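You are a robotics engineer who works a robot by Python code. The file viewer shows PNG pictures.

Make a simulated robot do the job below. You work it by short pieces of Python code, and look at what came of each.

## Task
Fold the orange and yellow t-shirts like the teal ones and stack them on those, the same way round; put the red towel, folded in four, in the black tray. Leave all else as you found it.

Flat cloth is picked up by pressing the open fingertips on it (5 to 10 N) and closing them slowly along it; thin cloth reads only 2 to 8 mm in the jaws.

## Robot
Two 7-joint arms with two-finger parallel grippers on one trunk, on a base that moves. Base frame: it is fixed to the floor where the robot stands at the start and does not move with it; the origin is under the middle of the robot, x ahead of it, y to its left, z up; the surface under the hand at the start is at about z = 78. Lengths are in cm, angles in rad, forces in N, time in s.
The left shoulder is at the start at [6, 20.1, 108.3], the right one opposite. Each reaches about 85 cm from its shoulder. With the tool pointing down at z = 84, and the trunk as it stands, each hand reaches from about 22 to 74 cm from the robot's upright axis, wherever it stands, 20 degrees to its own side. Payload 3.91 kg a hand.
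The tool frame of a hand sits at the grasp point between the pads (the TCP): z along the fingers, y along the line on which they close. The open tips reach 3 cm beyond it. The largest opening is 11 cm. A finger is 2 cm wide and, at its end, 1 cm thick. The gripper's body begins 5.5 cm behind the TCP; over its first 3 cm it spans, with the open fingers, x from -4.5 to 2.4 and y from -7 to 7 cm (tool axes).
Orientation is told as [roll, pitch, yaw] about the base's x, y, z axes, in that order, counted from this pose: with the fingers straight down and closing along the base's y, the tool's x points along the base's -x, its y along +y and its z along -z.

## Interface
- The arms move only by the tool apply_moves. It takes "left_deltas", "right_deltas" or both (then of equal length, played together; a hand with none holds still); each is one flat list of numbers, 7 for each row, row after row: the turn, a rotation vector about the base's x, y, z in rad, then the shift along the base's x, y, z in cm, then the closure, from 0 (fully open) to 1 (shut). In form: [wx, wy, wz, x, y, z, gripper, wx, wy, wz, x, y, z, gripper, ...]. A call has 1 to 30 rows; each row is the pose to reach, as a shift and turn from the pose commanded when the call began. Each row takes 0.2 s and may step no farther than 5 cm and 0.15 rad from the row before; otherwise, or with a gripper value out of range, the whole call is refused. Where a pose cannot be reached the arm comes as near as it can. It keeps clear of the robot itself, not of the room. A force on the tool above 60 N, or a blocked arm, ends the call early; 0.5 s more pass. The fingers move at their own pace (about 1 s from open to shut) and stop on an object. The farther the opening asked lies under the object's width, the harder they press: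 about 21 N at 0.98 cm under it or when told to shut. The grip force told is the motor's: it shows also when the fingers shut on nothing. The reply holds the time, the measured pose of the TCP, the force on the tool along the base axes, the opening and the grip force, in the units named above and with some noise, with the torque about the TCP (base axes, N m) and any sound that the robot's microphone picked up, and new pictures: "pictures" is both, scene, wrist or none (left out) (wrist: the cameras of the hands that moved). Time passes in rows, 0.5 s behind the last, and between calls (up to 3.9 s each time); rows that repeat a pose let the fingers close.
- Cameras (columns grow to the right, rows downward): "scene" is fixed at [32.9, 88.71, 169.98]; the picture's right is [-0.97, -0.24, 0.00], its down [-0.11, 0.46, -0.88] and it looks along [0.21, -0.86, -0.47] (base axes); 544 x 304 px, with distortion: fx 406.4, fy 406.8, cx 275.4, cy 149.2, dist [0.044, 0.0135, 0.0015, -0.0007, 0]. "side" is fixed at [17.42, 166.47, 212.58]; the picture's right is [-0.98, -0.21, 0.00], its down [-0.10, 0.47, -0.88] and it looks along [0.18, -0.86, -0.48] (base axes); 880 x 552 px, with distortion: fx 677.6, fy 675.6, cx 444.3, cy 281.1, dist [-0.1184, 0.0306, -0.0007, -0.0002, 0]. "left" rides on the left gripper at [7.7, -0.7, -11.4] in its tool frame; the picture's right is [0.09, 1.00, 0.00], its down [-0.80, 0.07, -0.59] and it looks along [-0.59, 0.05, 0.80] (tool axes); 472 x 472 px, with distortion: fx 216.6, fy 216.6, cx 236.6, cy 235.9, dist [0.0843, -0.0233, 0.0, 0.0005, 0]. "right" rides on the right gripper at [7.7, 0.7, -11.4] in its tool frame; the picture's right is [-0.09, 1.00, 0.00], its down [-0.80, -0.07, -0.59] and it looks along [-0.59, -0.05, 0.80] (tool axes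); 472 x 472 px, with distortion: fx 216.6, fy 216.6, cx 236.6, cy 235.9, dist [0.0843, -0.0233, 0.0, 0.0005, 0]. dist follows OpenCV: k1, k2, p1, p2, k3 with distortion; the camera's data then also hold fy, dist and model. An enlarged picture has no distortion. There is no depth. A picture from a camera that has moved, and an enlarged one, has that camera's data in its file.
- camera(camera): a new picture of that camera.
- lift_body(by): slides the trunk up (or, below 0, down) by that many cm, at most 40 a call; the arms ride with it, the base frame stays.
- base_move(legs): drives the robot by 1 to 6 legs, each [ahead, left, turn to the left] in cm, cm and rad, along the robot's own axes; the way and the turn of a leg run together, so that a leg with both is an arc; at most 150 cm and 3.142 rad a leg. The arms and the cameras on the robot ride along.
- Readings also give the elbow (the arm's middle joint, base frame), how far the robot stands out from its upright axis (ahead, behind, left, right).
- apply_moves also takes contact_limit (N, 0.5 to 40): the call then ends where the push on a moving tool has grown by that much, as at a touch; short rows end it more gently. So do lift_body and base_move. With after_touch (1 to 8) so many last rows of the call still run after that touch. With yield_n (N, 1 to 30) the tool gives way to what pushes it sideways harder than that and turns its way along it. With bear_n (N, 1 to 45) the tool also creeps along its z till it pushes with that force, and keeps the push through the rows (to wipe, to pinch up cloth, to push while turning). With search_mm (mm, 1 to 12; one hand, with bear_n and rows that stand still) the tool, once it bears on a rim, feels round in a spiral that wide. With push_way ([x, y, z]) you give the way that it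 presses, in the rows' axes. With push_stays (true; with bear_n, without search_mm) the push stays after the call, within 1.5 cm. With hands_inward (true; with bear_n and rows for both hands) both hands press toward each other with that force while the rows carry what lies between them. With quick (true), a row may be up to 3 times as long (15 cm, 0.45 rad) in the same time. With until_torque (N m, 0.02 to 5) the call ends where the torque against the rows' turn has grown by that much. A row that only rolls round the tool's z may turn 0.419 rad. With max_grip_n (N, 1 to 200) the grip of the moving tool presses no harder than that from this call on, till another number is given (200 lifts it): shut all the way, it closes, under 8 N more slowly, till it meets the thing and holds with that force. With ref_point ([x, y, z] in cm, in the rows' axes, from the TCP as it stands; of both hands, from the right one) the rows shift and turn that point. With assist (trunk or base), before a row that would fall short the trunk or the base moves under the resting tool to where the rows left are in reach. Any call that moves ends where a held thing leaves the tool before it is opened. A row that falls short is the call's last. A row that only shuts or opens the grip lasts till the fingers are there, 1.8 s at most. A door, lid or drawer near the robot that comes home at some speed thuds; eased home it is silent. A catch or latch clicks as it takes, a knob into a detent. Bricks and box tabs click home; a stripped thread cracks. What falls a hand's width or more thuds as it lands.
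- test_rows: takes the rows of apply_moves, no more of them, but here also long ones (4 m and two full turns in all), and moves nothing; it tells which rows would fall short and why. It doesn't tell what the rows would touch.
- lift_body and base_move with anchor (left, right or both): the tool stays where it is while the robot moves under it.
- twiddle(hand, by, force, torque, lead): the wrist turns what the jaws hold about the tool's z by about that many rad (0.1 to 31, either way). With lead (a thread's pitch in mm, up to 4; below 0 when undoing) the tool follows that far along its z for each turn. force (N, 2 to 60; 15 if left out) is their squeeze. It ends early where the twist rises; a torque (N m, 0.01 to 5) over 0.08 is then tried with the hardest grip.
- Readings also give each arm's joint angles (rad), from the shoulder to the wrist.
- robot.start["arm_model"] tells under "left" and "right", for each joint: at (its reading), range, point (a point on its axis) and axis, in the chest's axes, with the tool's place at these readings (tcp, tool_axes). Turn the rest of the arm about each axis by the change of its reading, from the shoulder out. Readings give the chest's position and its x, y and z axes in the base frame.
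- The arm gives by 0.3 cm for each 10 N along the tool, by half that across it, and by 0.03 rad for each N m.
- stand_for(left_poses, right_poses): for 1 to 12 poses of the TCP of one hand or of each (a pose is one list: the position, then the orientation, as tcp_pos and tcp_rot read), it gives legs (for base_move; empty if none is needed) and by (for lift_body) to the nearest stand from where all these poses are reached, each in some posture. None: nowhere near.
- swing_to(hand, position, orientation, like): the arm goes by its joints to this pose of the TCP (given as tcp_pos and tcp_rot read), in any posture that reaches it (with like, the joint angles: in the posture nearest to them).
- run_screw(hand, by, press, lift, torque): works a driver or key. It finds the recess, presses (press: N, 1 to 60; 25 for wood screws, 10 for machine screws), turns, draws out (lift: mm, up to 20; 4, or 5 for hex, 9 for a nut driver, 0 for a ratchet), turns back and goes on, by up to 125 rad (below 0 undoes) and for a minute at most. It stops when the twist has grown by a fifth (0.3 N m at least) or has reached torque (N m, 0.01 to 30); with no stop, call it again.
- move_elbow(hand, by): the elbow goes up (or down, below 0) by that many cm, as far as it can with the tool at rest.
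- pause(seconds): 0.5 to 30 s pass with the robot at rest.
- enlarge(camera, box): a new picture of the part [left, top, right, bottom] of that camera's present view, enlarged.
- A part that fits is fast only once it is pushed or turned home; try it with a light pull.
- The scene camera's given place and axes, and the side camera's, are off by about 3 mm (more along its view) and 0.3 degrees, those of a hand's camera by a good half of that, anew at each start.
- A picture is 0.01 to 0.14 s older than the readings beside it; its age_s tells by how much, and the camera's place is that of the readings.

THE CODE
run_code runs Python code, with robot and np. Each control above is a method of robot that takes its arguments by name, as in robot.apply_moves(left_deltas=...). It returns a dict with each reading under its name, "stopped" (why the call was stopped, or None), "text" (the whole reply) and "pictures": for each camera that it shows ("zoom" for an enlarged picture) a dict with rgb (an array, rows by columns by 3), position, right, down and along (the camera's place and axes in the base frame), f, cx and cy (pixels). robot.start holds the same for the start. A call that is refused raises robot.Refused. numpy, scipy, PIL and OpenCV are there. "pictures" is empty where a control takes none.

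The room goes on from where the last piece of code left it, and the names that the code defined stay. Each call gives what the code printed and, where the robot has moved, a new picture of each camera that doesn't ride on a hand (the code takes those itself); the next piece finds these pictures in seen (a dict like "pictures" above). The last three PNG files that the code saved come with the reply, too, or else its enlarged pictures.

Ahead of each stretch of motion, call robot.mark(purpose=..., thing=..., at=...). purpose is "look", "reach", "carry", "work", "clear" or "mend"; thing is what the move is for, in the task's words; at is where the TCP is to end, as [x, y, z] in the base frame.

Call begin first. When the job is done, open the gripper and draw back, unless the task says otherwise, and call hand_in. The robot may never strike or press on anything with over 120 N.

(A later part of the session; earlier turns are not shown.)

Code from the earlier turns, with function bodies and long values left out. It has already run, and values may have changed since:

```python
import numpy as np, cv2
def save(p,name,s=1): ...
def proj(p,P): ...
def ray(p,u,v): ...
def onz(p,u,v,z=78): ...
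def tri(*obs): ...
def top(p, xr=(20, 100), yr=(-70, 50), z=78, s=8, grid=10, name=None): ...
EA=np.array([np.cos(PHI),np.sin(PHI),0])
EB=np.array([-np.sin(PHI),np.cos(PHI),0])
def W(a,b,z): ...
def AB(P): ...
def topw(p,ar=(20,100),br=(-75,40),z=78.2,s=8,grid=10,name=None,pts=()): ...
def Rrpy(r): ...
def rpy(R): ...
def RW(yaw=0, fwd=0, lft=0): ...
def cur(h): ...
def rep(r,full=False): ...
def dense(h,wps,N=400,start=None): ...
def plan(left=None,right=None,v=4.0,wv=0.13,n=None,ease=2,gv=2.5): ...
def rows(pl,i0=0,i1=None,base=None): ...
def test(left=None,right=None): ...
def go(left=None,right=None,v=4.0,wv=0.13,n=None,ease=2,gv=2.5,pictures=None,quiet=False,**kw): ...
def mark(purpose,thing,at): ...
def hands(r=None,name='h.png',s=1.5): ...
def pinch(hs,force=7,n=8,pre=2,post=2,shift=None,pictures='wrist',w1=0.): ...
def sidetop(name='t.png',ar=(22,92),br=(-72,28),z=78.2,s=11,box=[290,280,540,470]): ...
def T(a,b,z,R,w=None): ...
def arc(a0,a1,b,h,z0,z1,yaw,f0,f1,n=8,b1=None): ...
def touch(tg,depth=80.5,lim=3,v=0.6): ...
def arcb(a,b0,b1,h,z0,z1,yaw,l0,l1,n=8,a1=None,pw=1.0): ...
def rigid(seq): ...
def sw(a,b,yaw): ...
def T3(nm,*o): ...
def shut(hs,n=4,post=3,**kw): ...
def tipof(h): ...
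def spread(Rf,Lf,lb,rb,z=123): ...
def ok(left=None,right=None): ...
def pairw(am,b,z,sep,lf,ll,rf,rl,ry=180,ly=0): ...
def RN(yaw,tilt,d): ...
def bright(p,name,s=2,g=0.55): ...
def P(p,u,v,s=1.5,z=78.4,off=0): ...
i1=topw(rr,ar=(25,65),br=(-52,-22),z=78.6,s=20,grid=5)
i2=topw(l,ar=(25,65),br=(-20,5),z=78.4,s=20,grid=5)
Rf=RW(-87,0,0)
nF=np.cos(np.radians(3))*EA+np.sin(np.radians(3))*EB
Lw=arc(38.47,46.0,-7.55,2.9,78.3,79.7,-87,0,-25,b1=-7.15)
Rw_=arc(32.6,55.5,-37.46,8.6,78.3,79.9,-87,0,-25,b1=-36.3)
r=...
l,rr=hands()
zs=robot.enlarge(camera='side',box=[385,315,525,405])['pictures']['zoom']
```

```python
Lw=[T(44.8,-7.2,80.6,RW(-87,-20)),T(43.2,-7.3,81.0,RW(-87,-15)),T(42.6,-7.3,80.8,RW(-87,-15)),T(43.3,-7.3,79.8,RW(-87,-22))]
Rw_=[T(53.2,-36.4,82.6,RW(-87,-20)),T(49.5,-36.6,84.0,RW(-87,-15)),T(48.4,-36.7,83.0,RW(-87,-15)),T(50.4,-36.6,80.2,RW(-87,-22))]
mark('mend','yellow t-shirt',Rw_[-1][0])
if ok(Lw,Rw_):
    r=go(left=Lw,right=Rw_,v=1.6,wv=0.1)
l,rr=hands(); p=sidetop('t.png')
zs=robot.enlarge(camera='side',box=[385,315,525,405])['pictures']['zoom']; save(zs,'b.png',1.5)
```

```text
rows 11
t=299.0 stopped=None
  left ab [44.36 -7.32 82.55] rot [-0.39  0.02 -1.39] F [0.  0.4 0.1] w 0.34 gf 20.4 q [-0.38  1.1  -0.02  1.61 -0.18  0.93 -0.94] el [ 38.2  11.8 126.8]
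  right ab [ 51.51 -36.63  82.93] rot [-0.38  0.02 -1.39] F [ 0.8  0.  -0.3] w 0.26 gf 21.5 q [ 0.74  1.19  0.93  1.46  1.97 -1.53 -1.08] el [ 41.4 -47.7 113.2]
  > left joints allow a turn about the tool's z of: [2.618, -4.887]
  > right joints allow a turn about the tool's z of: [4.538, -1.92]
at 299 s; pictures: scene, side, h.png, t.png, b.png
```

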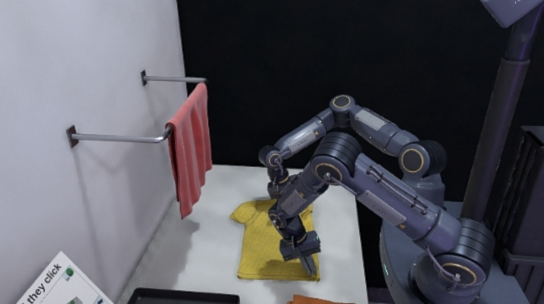

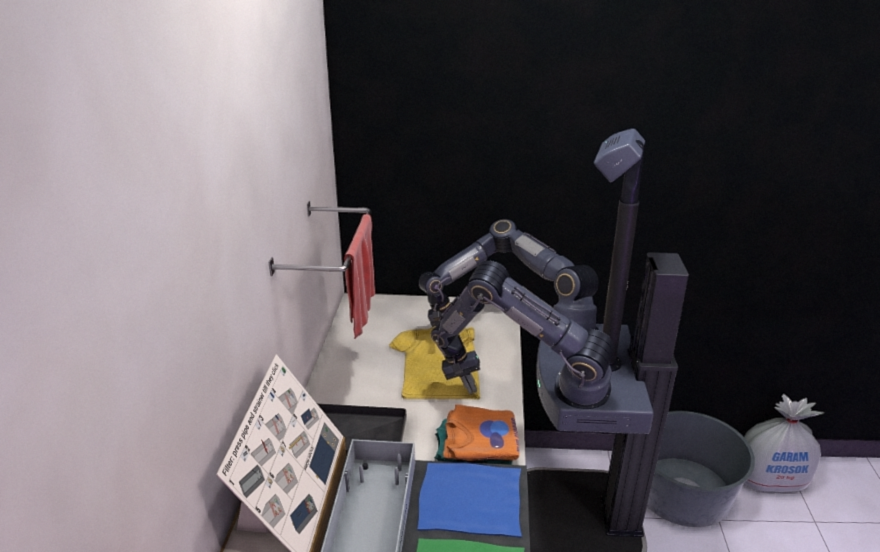

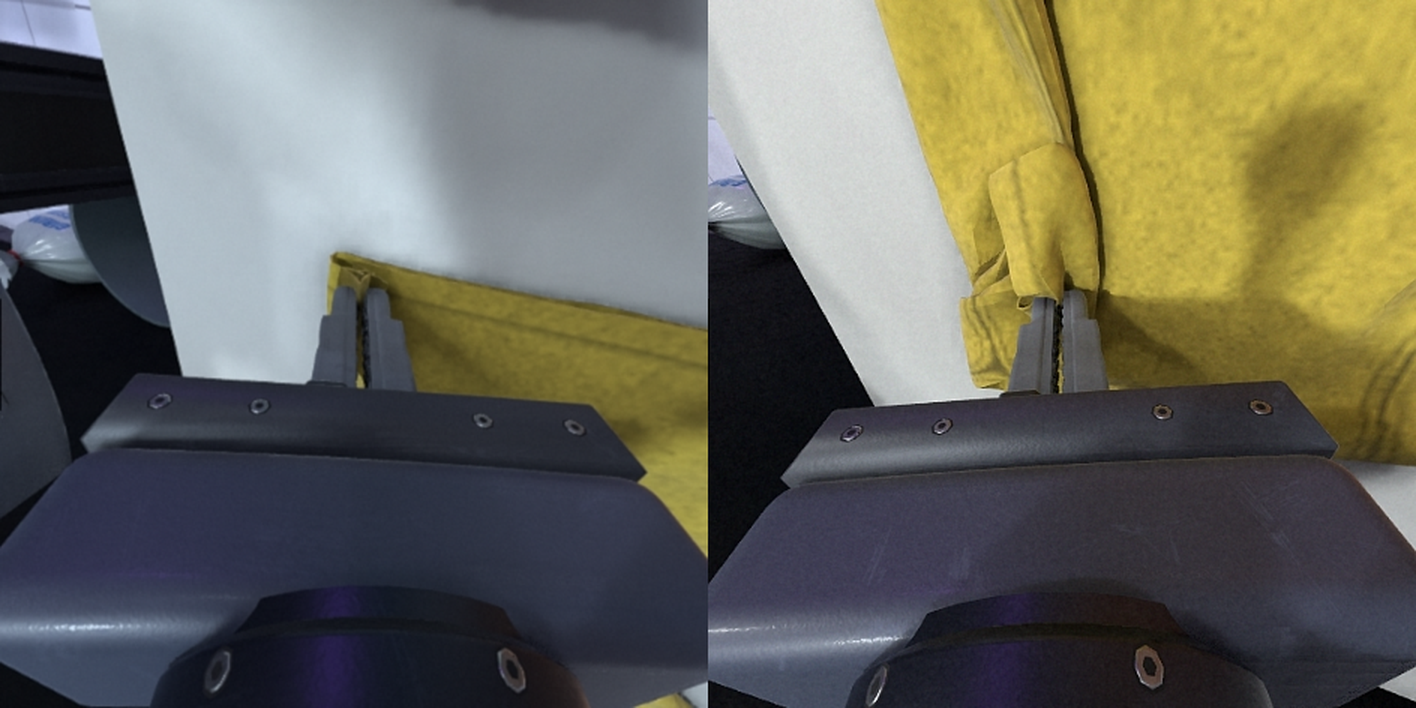

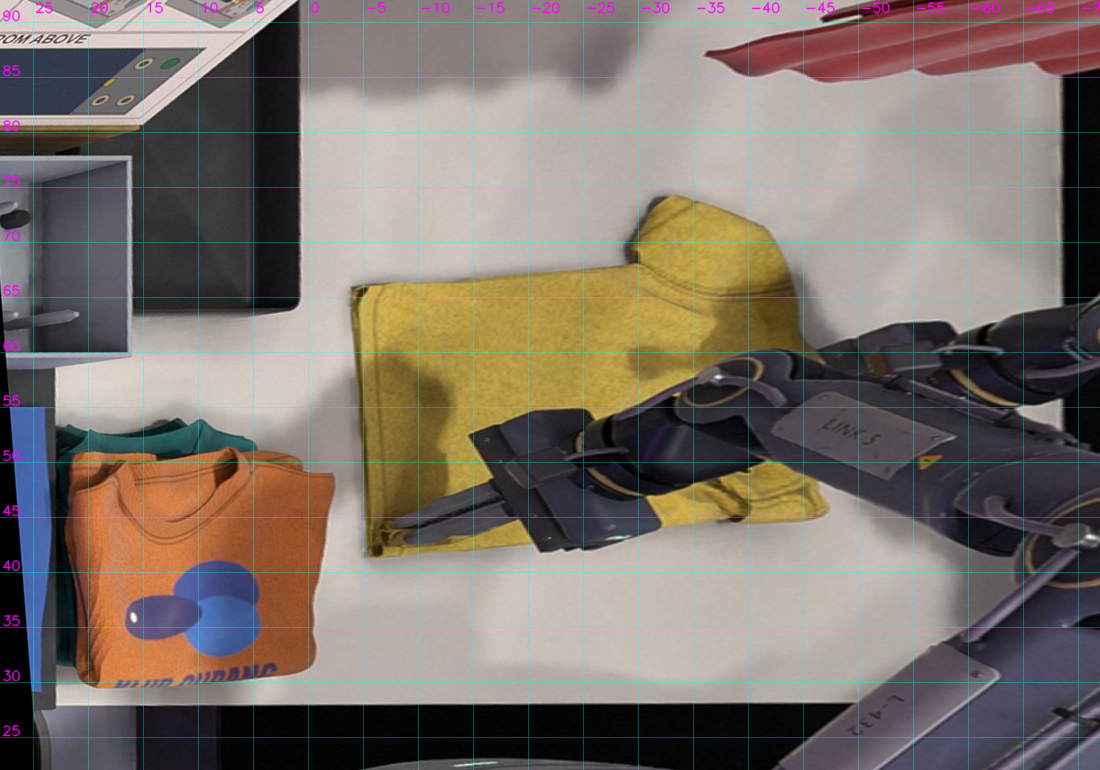

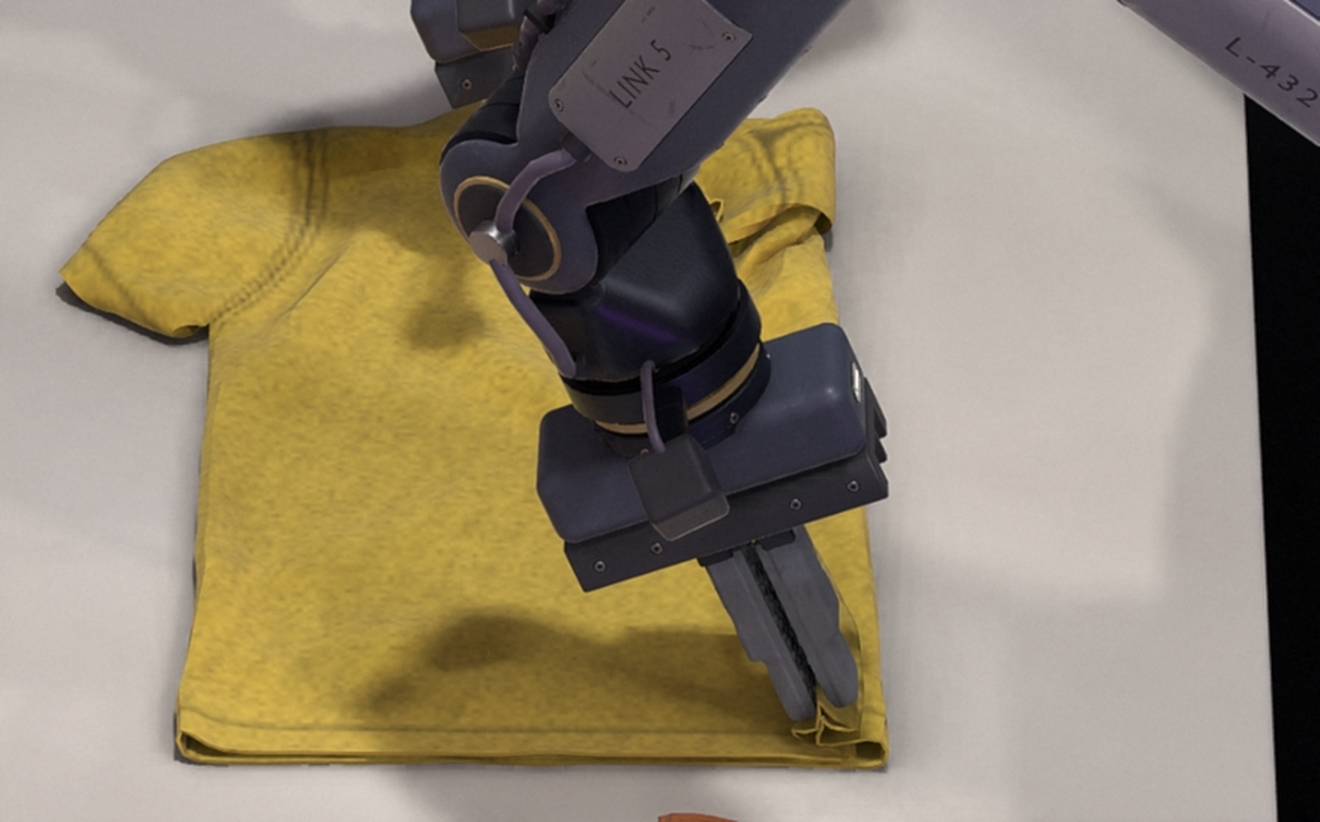

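```python
Lw=[T(43.6,-7.3,79.8,RW(-87,-18),1.9),T(45.5,-7.2,79.35,RW(-87,-8),1.9),T(48.5,-7.0,79.2,RW(-87,0),1.9),T(50.5,-6.9,79.5,RW(-87,0),1.9),T(56,-6.5,83.5,RW(-87,0),3.0),T(62.5,-6.0,85,RW(-87,0),3.8)]
Rw_=[T(50.7,-36.6,80.1,RW(-87,-18),1.9),T(53.5,-36.2,79.5,RW(-87,-8),1.9),T(57.5,-35.8,79.15,RW(-87,0),1.9),T(61,-35.6,79.3,RW(-87,3),1.9),T(65,-35.5,83.5,RW(-87,6),3.0),T(69.5,-36,85.5,RW(-87,10),3.8)]
mark('clear','yellow t-shirt',Rw_[-1][0])
if ok(Lw,Rw_):
    r=go(left=Lw,right=Rw_,v=1.8,wv=0.1,gv=0.8)
l,rr=hands(); p=sidetop('t.png')
zs=robot.enlarge(camera='side',box=[385,315,525,405])['pictures']['zoom']; save(zs,'b.png',1.5)
```

```text
rows 18
t=303.2 stopped=None
  left ab [62.54 -5.98 88.02] rot [ 0.    0.01 -1.38] F [0.1 0.  0.1] w 3.74 gf 0.1 q [-0.38  1.11 -0.1   1.2  -0.3   0.97 -1.  ] el [ 38.5  11.7 126.3]
  right ab [ 68.96 -35.94  88.45] rot [ 0.17 -0.01 -1.38] F [ 0.6  0.  -0.5] w 3.76 gf 0.0 q [ 0.6   1.2   1.02  1.17  1.74 -1.25 -1.15] el [ 43.9 -43.8 114.1]
  > left joints allow a turn about the tool's z of: [2.269, -4.712]
  > right joints allow a turn about the tool's z of: [4.189, -1.745]
at 303 s; pictures: scene, side, h.png, t.png, b.png
```

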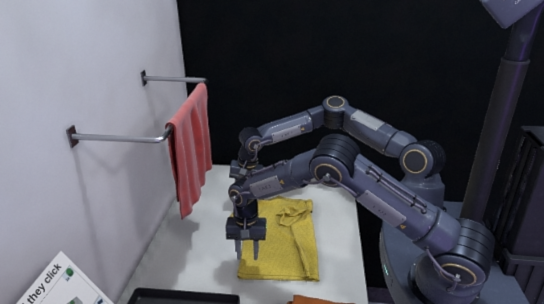

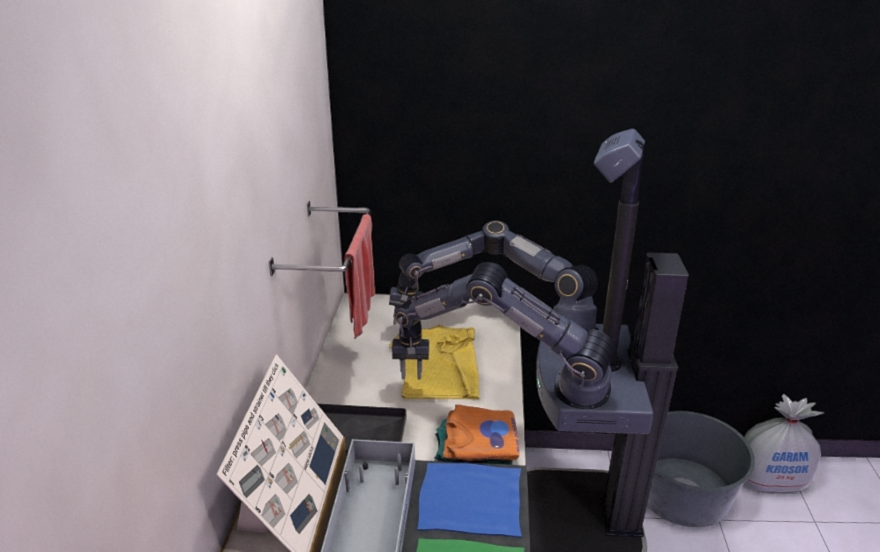

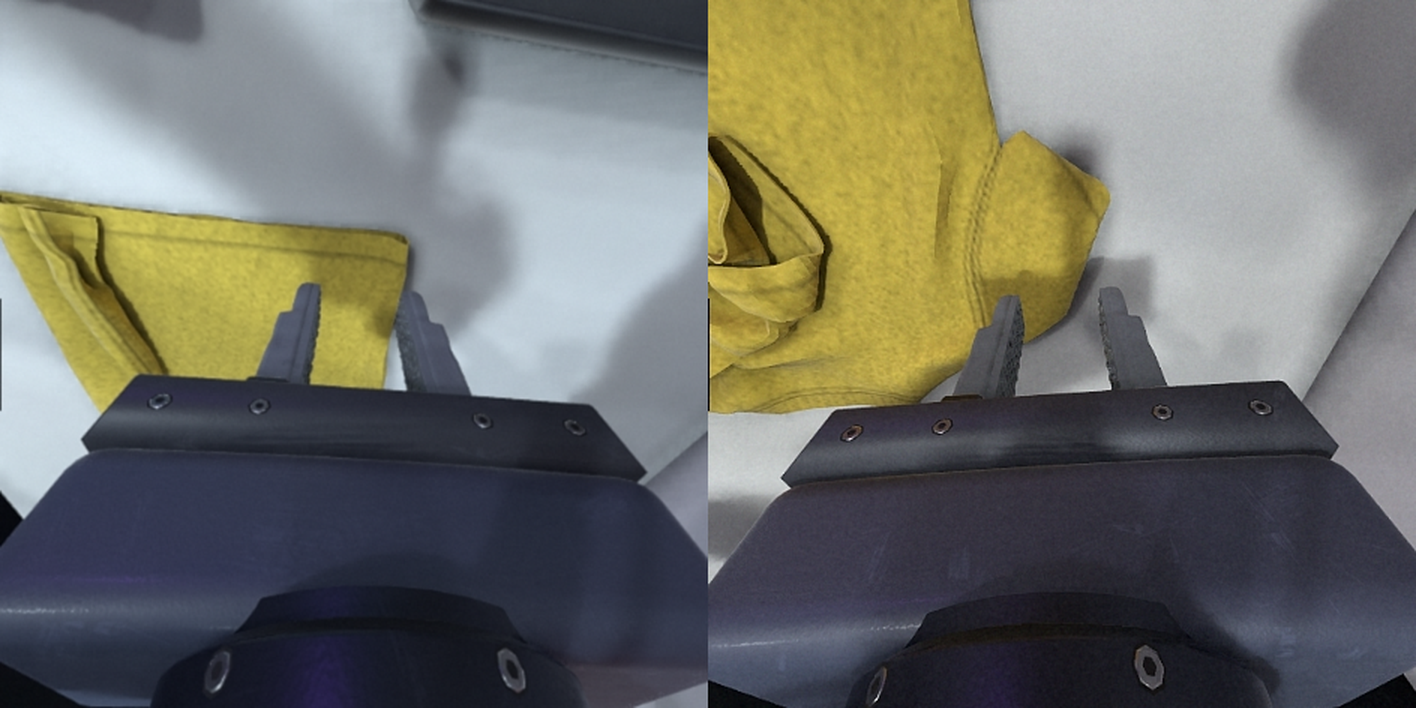

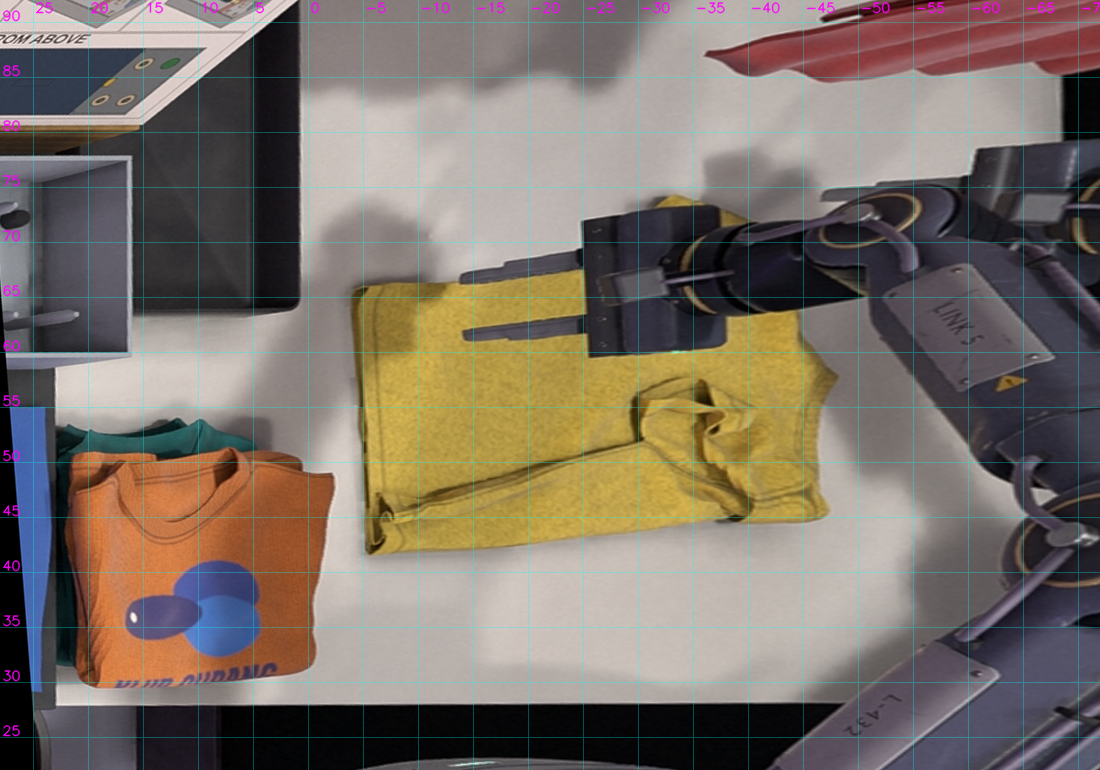

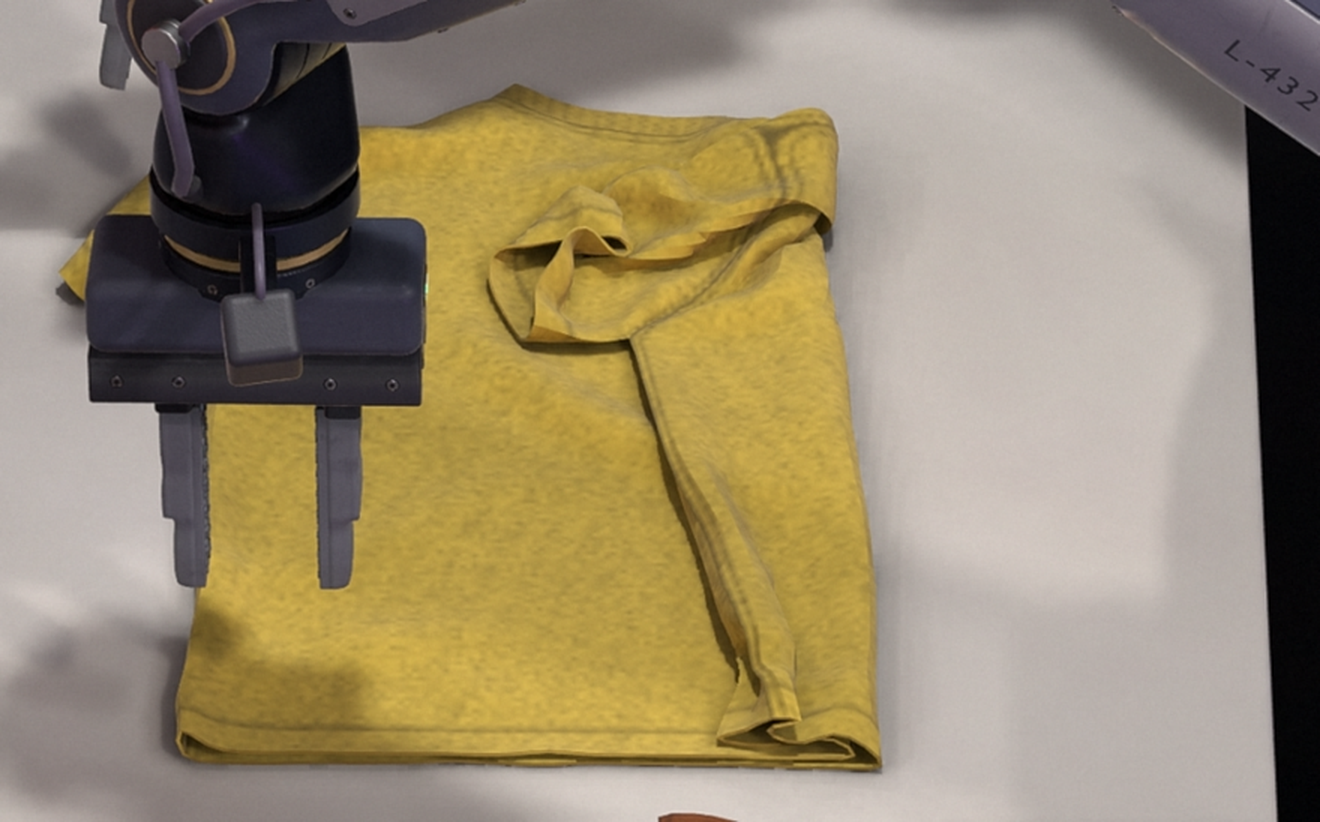

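```python
zc=robot.enlarge(camera='scene',box=[265,190,325,240])['pictures']['zoom']; save(zc,'c.png',2.2)
zs2=robot.enlarge(camera='side',box=[430,320,485,360])['pictures']['zoom']; save(zs2,'b.png',1.4)
i1=topw(rr,ar=(40,78),br=(-52,-22),z=78.8,s=22,grid=5); i2=topw(l,ar=(40,78),br=(-18,2),z=78.5,s=22,grid=5)
save(np.hstack([i2,i1]),'a.png')
```

```text
at 303 s; pictures: c.png, b.png, a.png
```

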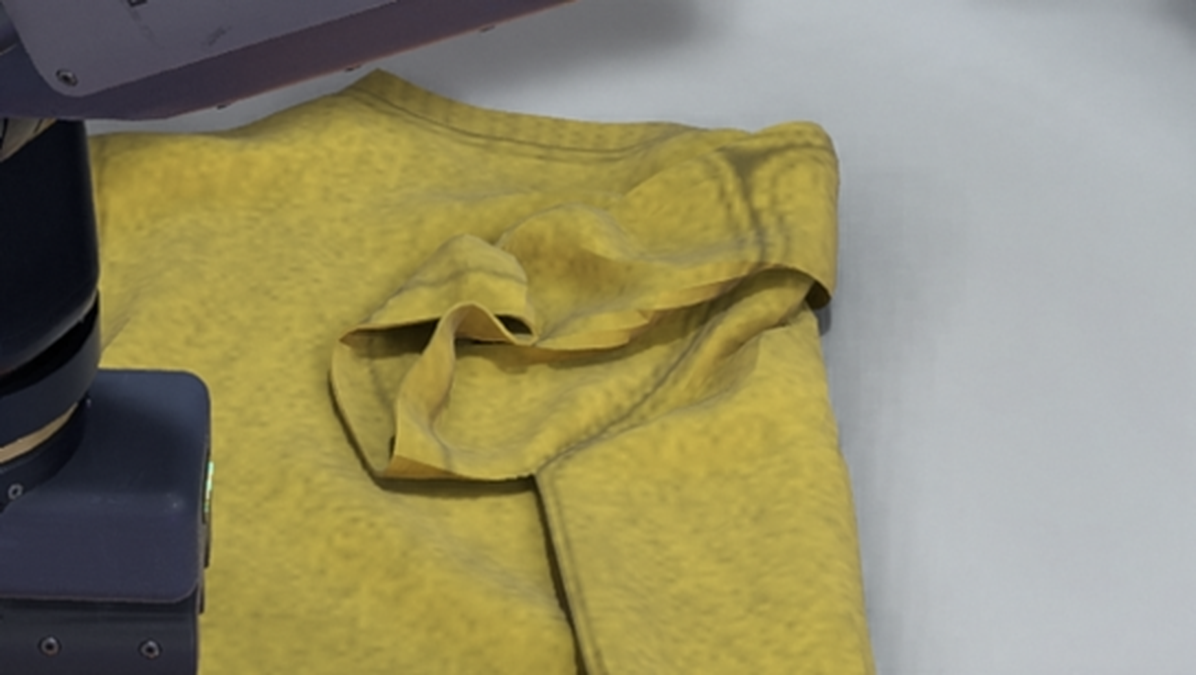

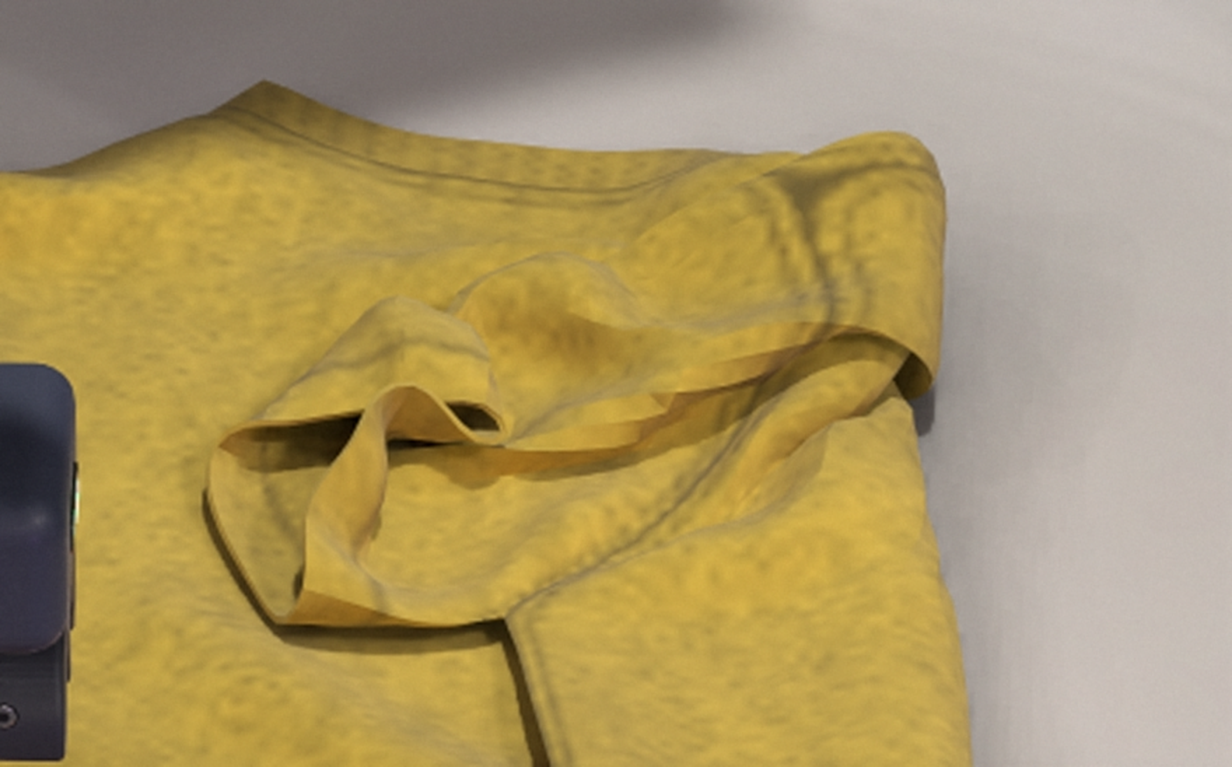

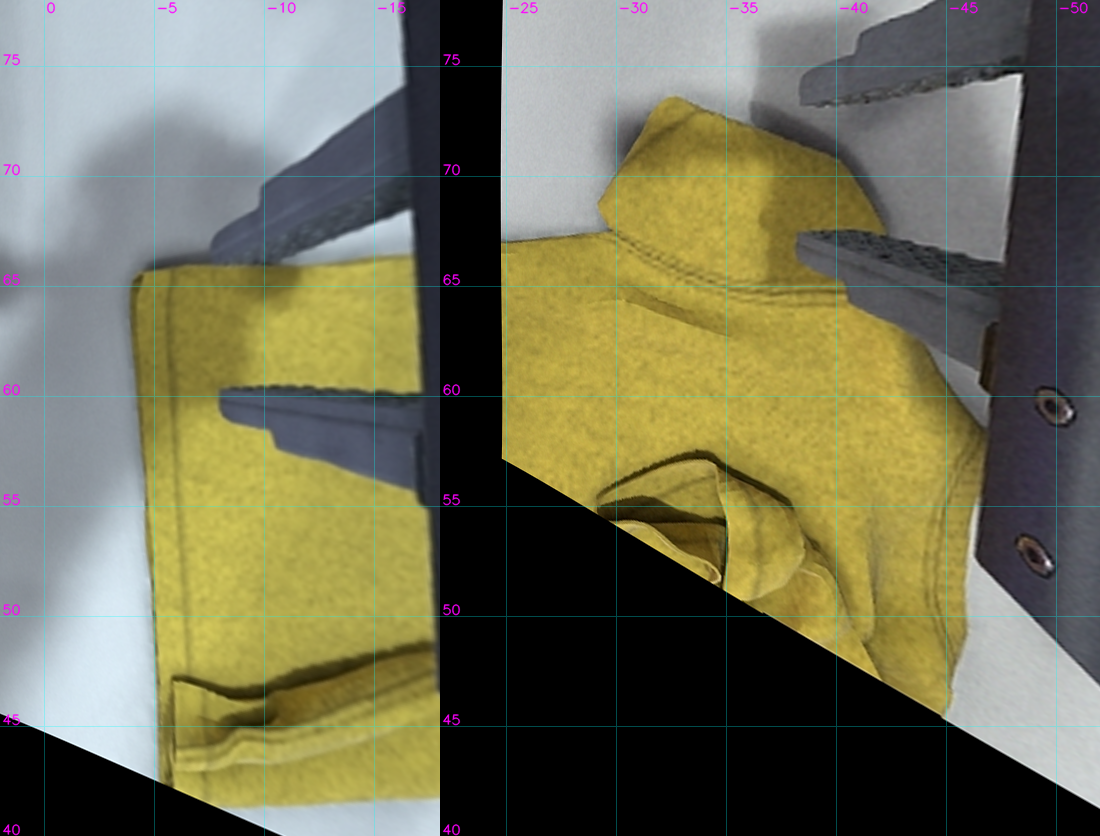

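```python
Lw=[T(53,-6.8,84.5,RW(-87,0),2.5),T(44.5,-7.6,82.5,RW(-87,2),1.3),T(43.6,-7.8,80.2,RW(-87,3),1.3)]
Rw_=[T(61,-36,85,RW(-87,4),4.6),T(53.7,-36,83,RW(-87,0),4.6),T(53.2,-36,80.0,RW(-87,0),4.6)]
mark('mend','yellow t-shirt sleeve',W(53.2,-36,82.3))
if ok(Lw,Rw_):
    r=go(left=Lw,right=Rw_,v=3.5,quiet=True)
l,rr=hands()
zs2=robot.enlarge(camera='scene',box=[255,180,335,290])['pictures']['zoom']; save(zs2,'b.png',2)
```

```text
at 305 s; pictures: scene, side, h.png, b.png
```

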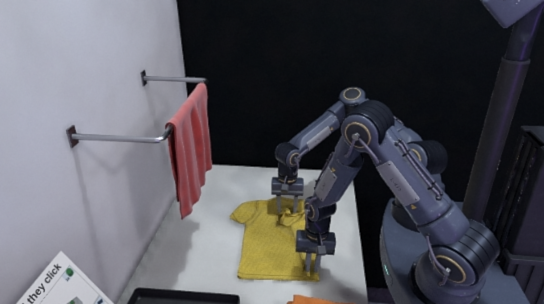

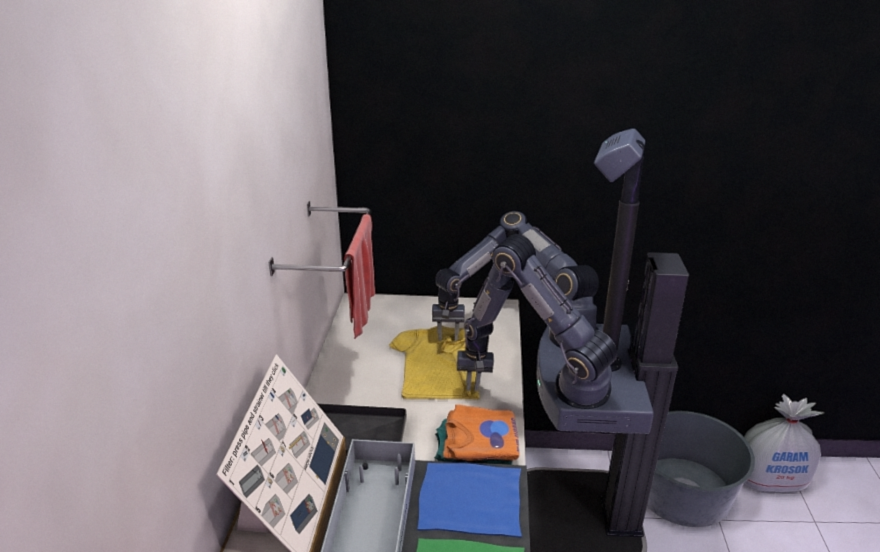

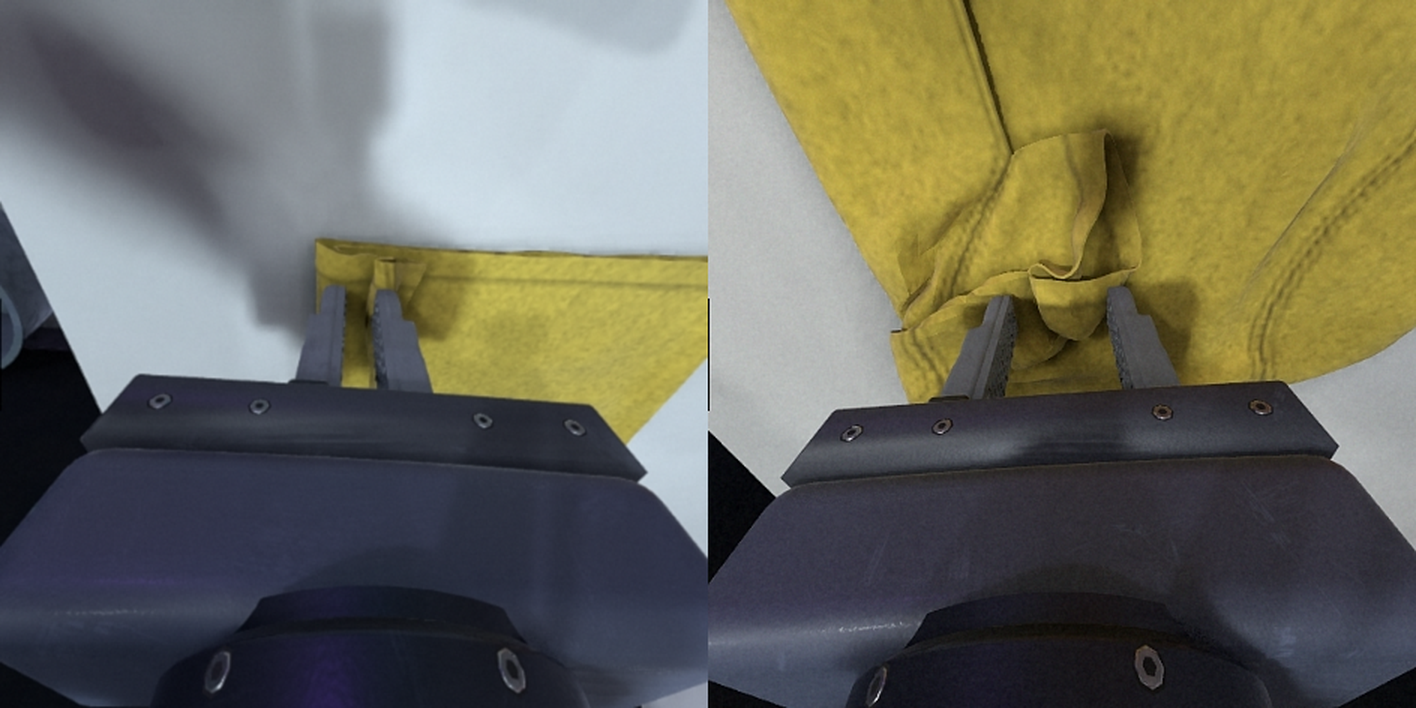

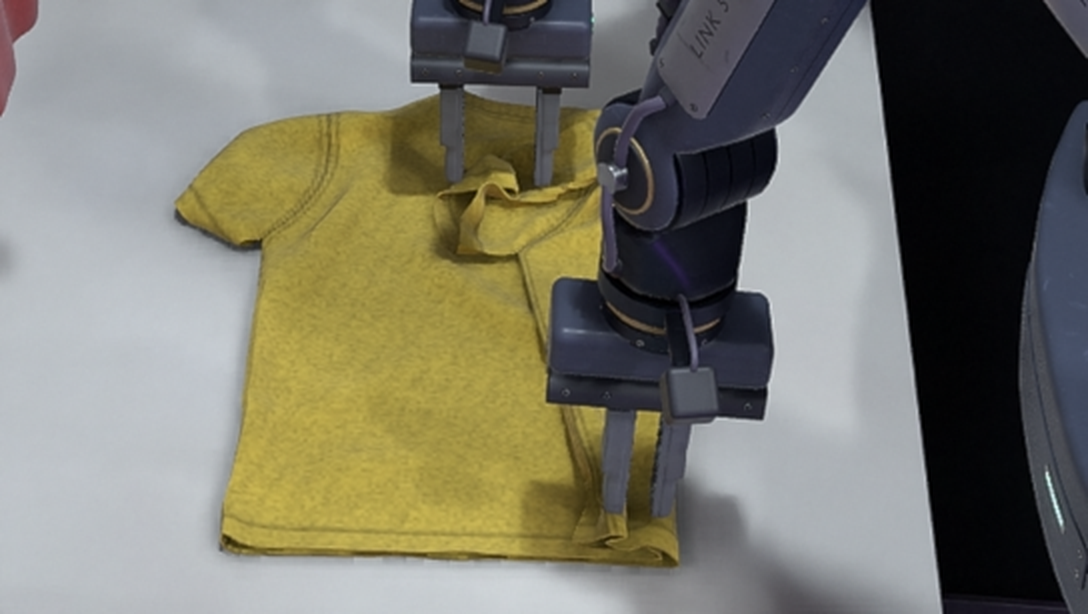

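```python
mark('mend','yellow t-shirt sleeve',W(59.5,-36.5,82.8))
Lw=[T(43.6,-7.8,79.6,RW(-87,3),1.3),T(43.6,-7.8,79.2,RW(-87,3),1.3),T(43.6,-7.8,78.95,RW(-87,3),1.3)]
Rw_=[T(53.3,-36,79.5,RW(-87,0),4.2),T(53.6,-36,79.5,RW(-87,0),2.0),T(53.8,-36,79.5,RW(-87,0),0.)]
r=go(left=Lw,right=Rw_,n=7,ease=0,gv=1)
r=pinch(['left'],force=3,n=8,pre=3,post=1,shift={'left':2.9*nF},w1=7.1,pictures=None)
l,rr=hands(); print(tipof('left'),tipof('right'))
```

```text
rows 7
t=317.2 stopped=None
  left ab [43.49 -7.77 81.97] rot [ 0.05 -0.01 -1.38] F [0.1 0.4 1.2] w 1.34 gf 0.1 q [-0.68  1.02 -0.24  1.94 -0.35  0.35 -0.65] el [ 33.5   5.4 131.4]
  right ab [ 53.84 -35.98  82.54] rot [-0.    0.   -1.39] F [ 1.3  0.  -0.2] w 0.3 gf 19.5 q [ 0.84  1.11  0.96  1.69  1.73 -1.19 -0.91] el [ 38.9 -50.  114.9]
  > left joints allow a turn about the tool's z of: [2.967, -4.887]
  > right joints allow a turn about the tool's z of: [4.014, -2.094]
t=319.8 stopped=None
  left ab [46.31 -7.58 81.88] rot [ 0.04  0.   -1.39] F [ 0.  -0.1  0.3] w 7.07 gf 0.1 q [-0.62  1.04 -0.22  1.85 -0.36  0.42 -0.69] el [ 34.6   6.5 130.5]
  right ab [ 53.84 -35.98  82.54] rot [-0.    0.   -1.39] F [ 0.9  0.2 -0.4] w 0.3 gf 19.0 q [ 0.84  1.11  0.96  1.69  1.72 -1.19 -0.91] el [ 38.9 -50.  114.9]
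  > left joints allow a turn about the tool's z of: [2.967, -4.887]
[46.45 -7.58 78.88] [ 53.82 -35.98  79.54]
at 320 s; pictures: scene, side, h.png
```

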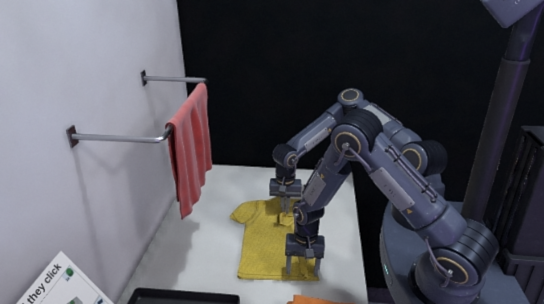

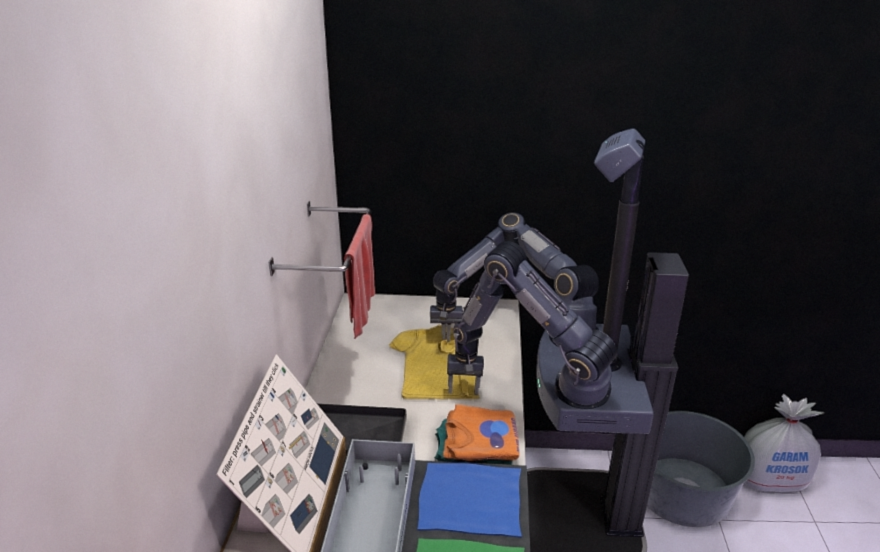

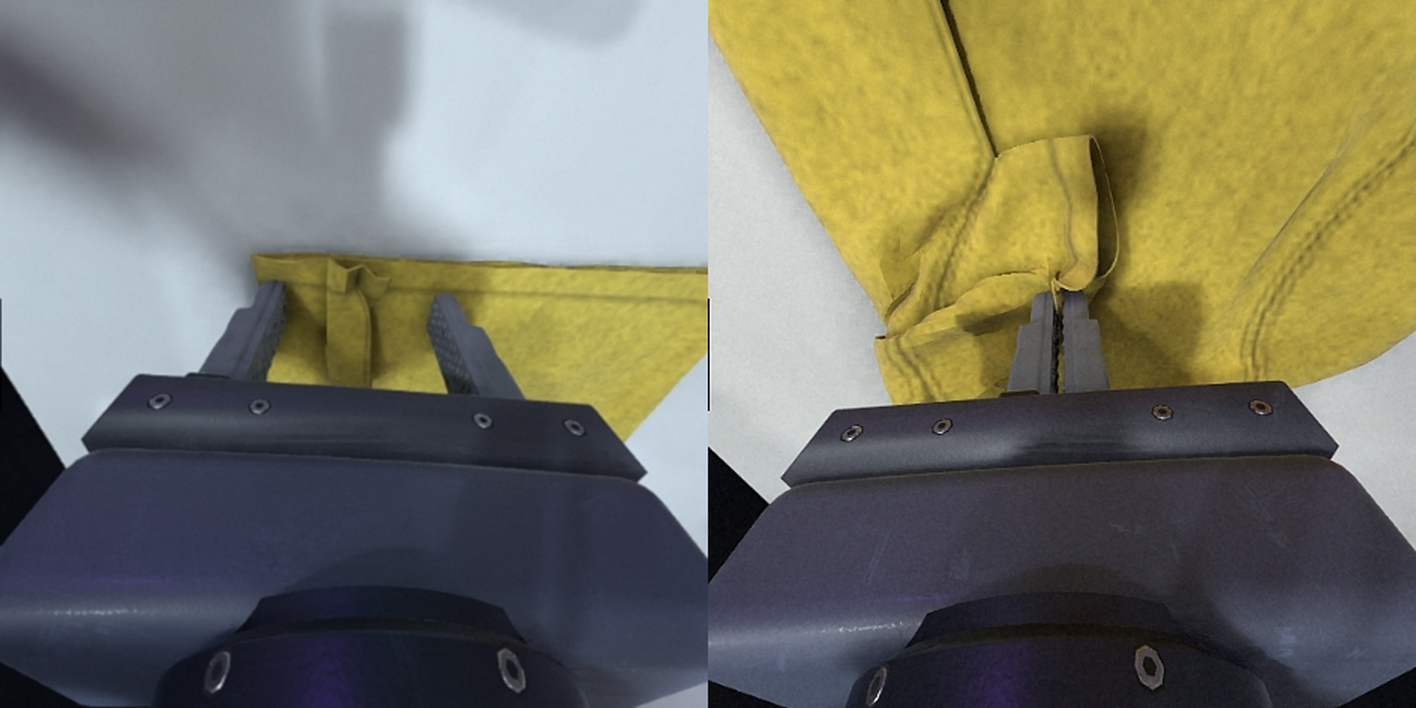

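```python
Rf=RW(-87,0,0)
Lw=[T(46.5,-7.6,80.5,RW(-87,3),7.1),T(48,-7.4,82.5,RW(-87,2),6.5),T(52,-7,83.5,Rf,5.5),T(57,-6.5,83.5,Rf,4.5),T(61.5,-6.1,82.5,Rf,3.8),T(63.6,-5.9,81,Rf,3.8)]
Rw_=[T(56,-36.3,80.2,Rf,0),T(59.3,-36.6,79.5,Rf,0),T(59.5,-36.6,79.4,Rf,1.6),T(61.5,-36.6,79.9,RW(-87,2),2.2),T(65.5,-37,83,RW(-87,5),3.2),T(69.4,-37.6,82,RW(-87,4),4.0)]
if ok(Lw,Rw_):
    r=go(left=Lw,right=Rw_,v=2.2,wv=0.1,gv=0.8)
l,rr=hands()
i1=topw(rr,ar=(45,78),br=(-48,-24),z=78.8,s=24,grid=5); i2=topw(l,ar=(45,78),br=(-16,2),z=78.5,s=24,grid=5)
save(np.hstack([i2,i1]),'a.png')
zs=robot.enlarge(camera='side',box=[385,315,525,405])['pictures']['zoom']; save(zs,'b.png',1.5)
```

```text
rows 14
t=323.0 stopped=None
  left ab [63.64 -5.98 83.98] rot [ 0.01 -0.   -1.38] F [0.2 0.3 0.2] w 3.78 gf 0.0 q [-0.33  1.21 -0.09  1.14 -0.32  0.92 -1.01] el [ 40.1  11.7 123.4]
  right ab [ 69.17 -37.62  84.92] rot [ 0.07 -0.   -1.38] F [ 1.1 -0.6 -0.4] w 3.98 gf 0.0 q [ 0.57  1.28  0.99  1.02  1.78 -1.3  -1.26] el [ 44.9 -42.7 111.7]
  > left joints allow a turn about the tool's z of: [2.269, -4.712]
  > right joints allow a turn about the tool's z of: [4.363, -1.745]
at 323 s; pictures: scene, side, h.png, a.png, b.png
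```

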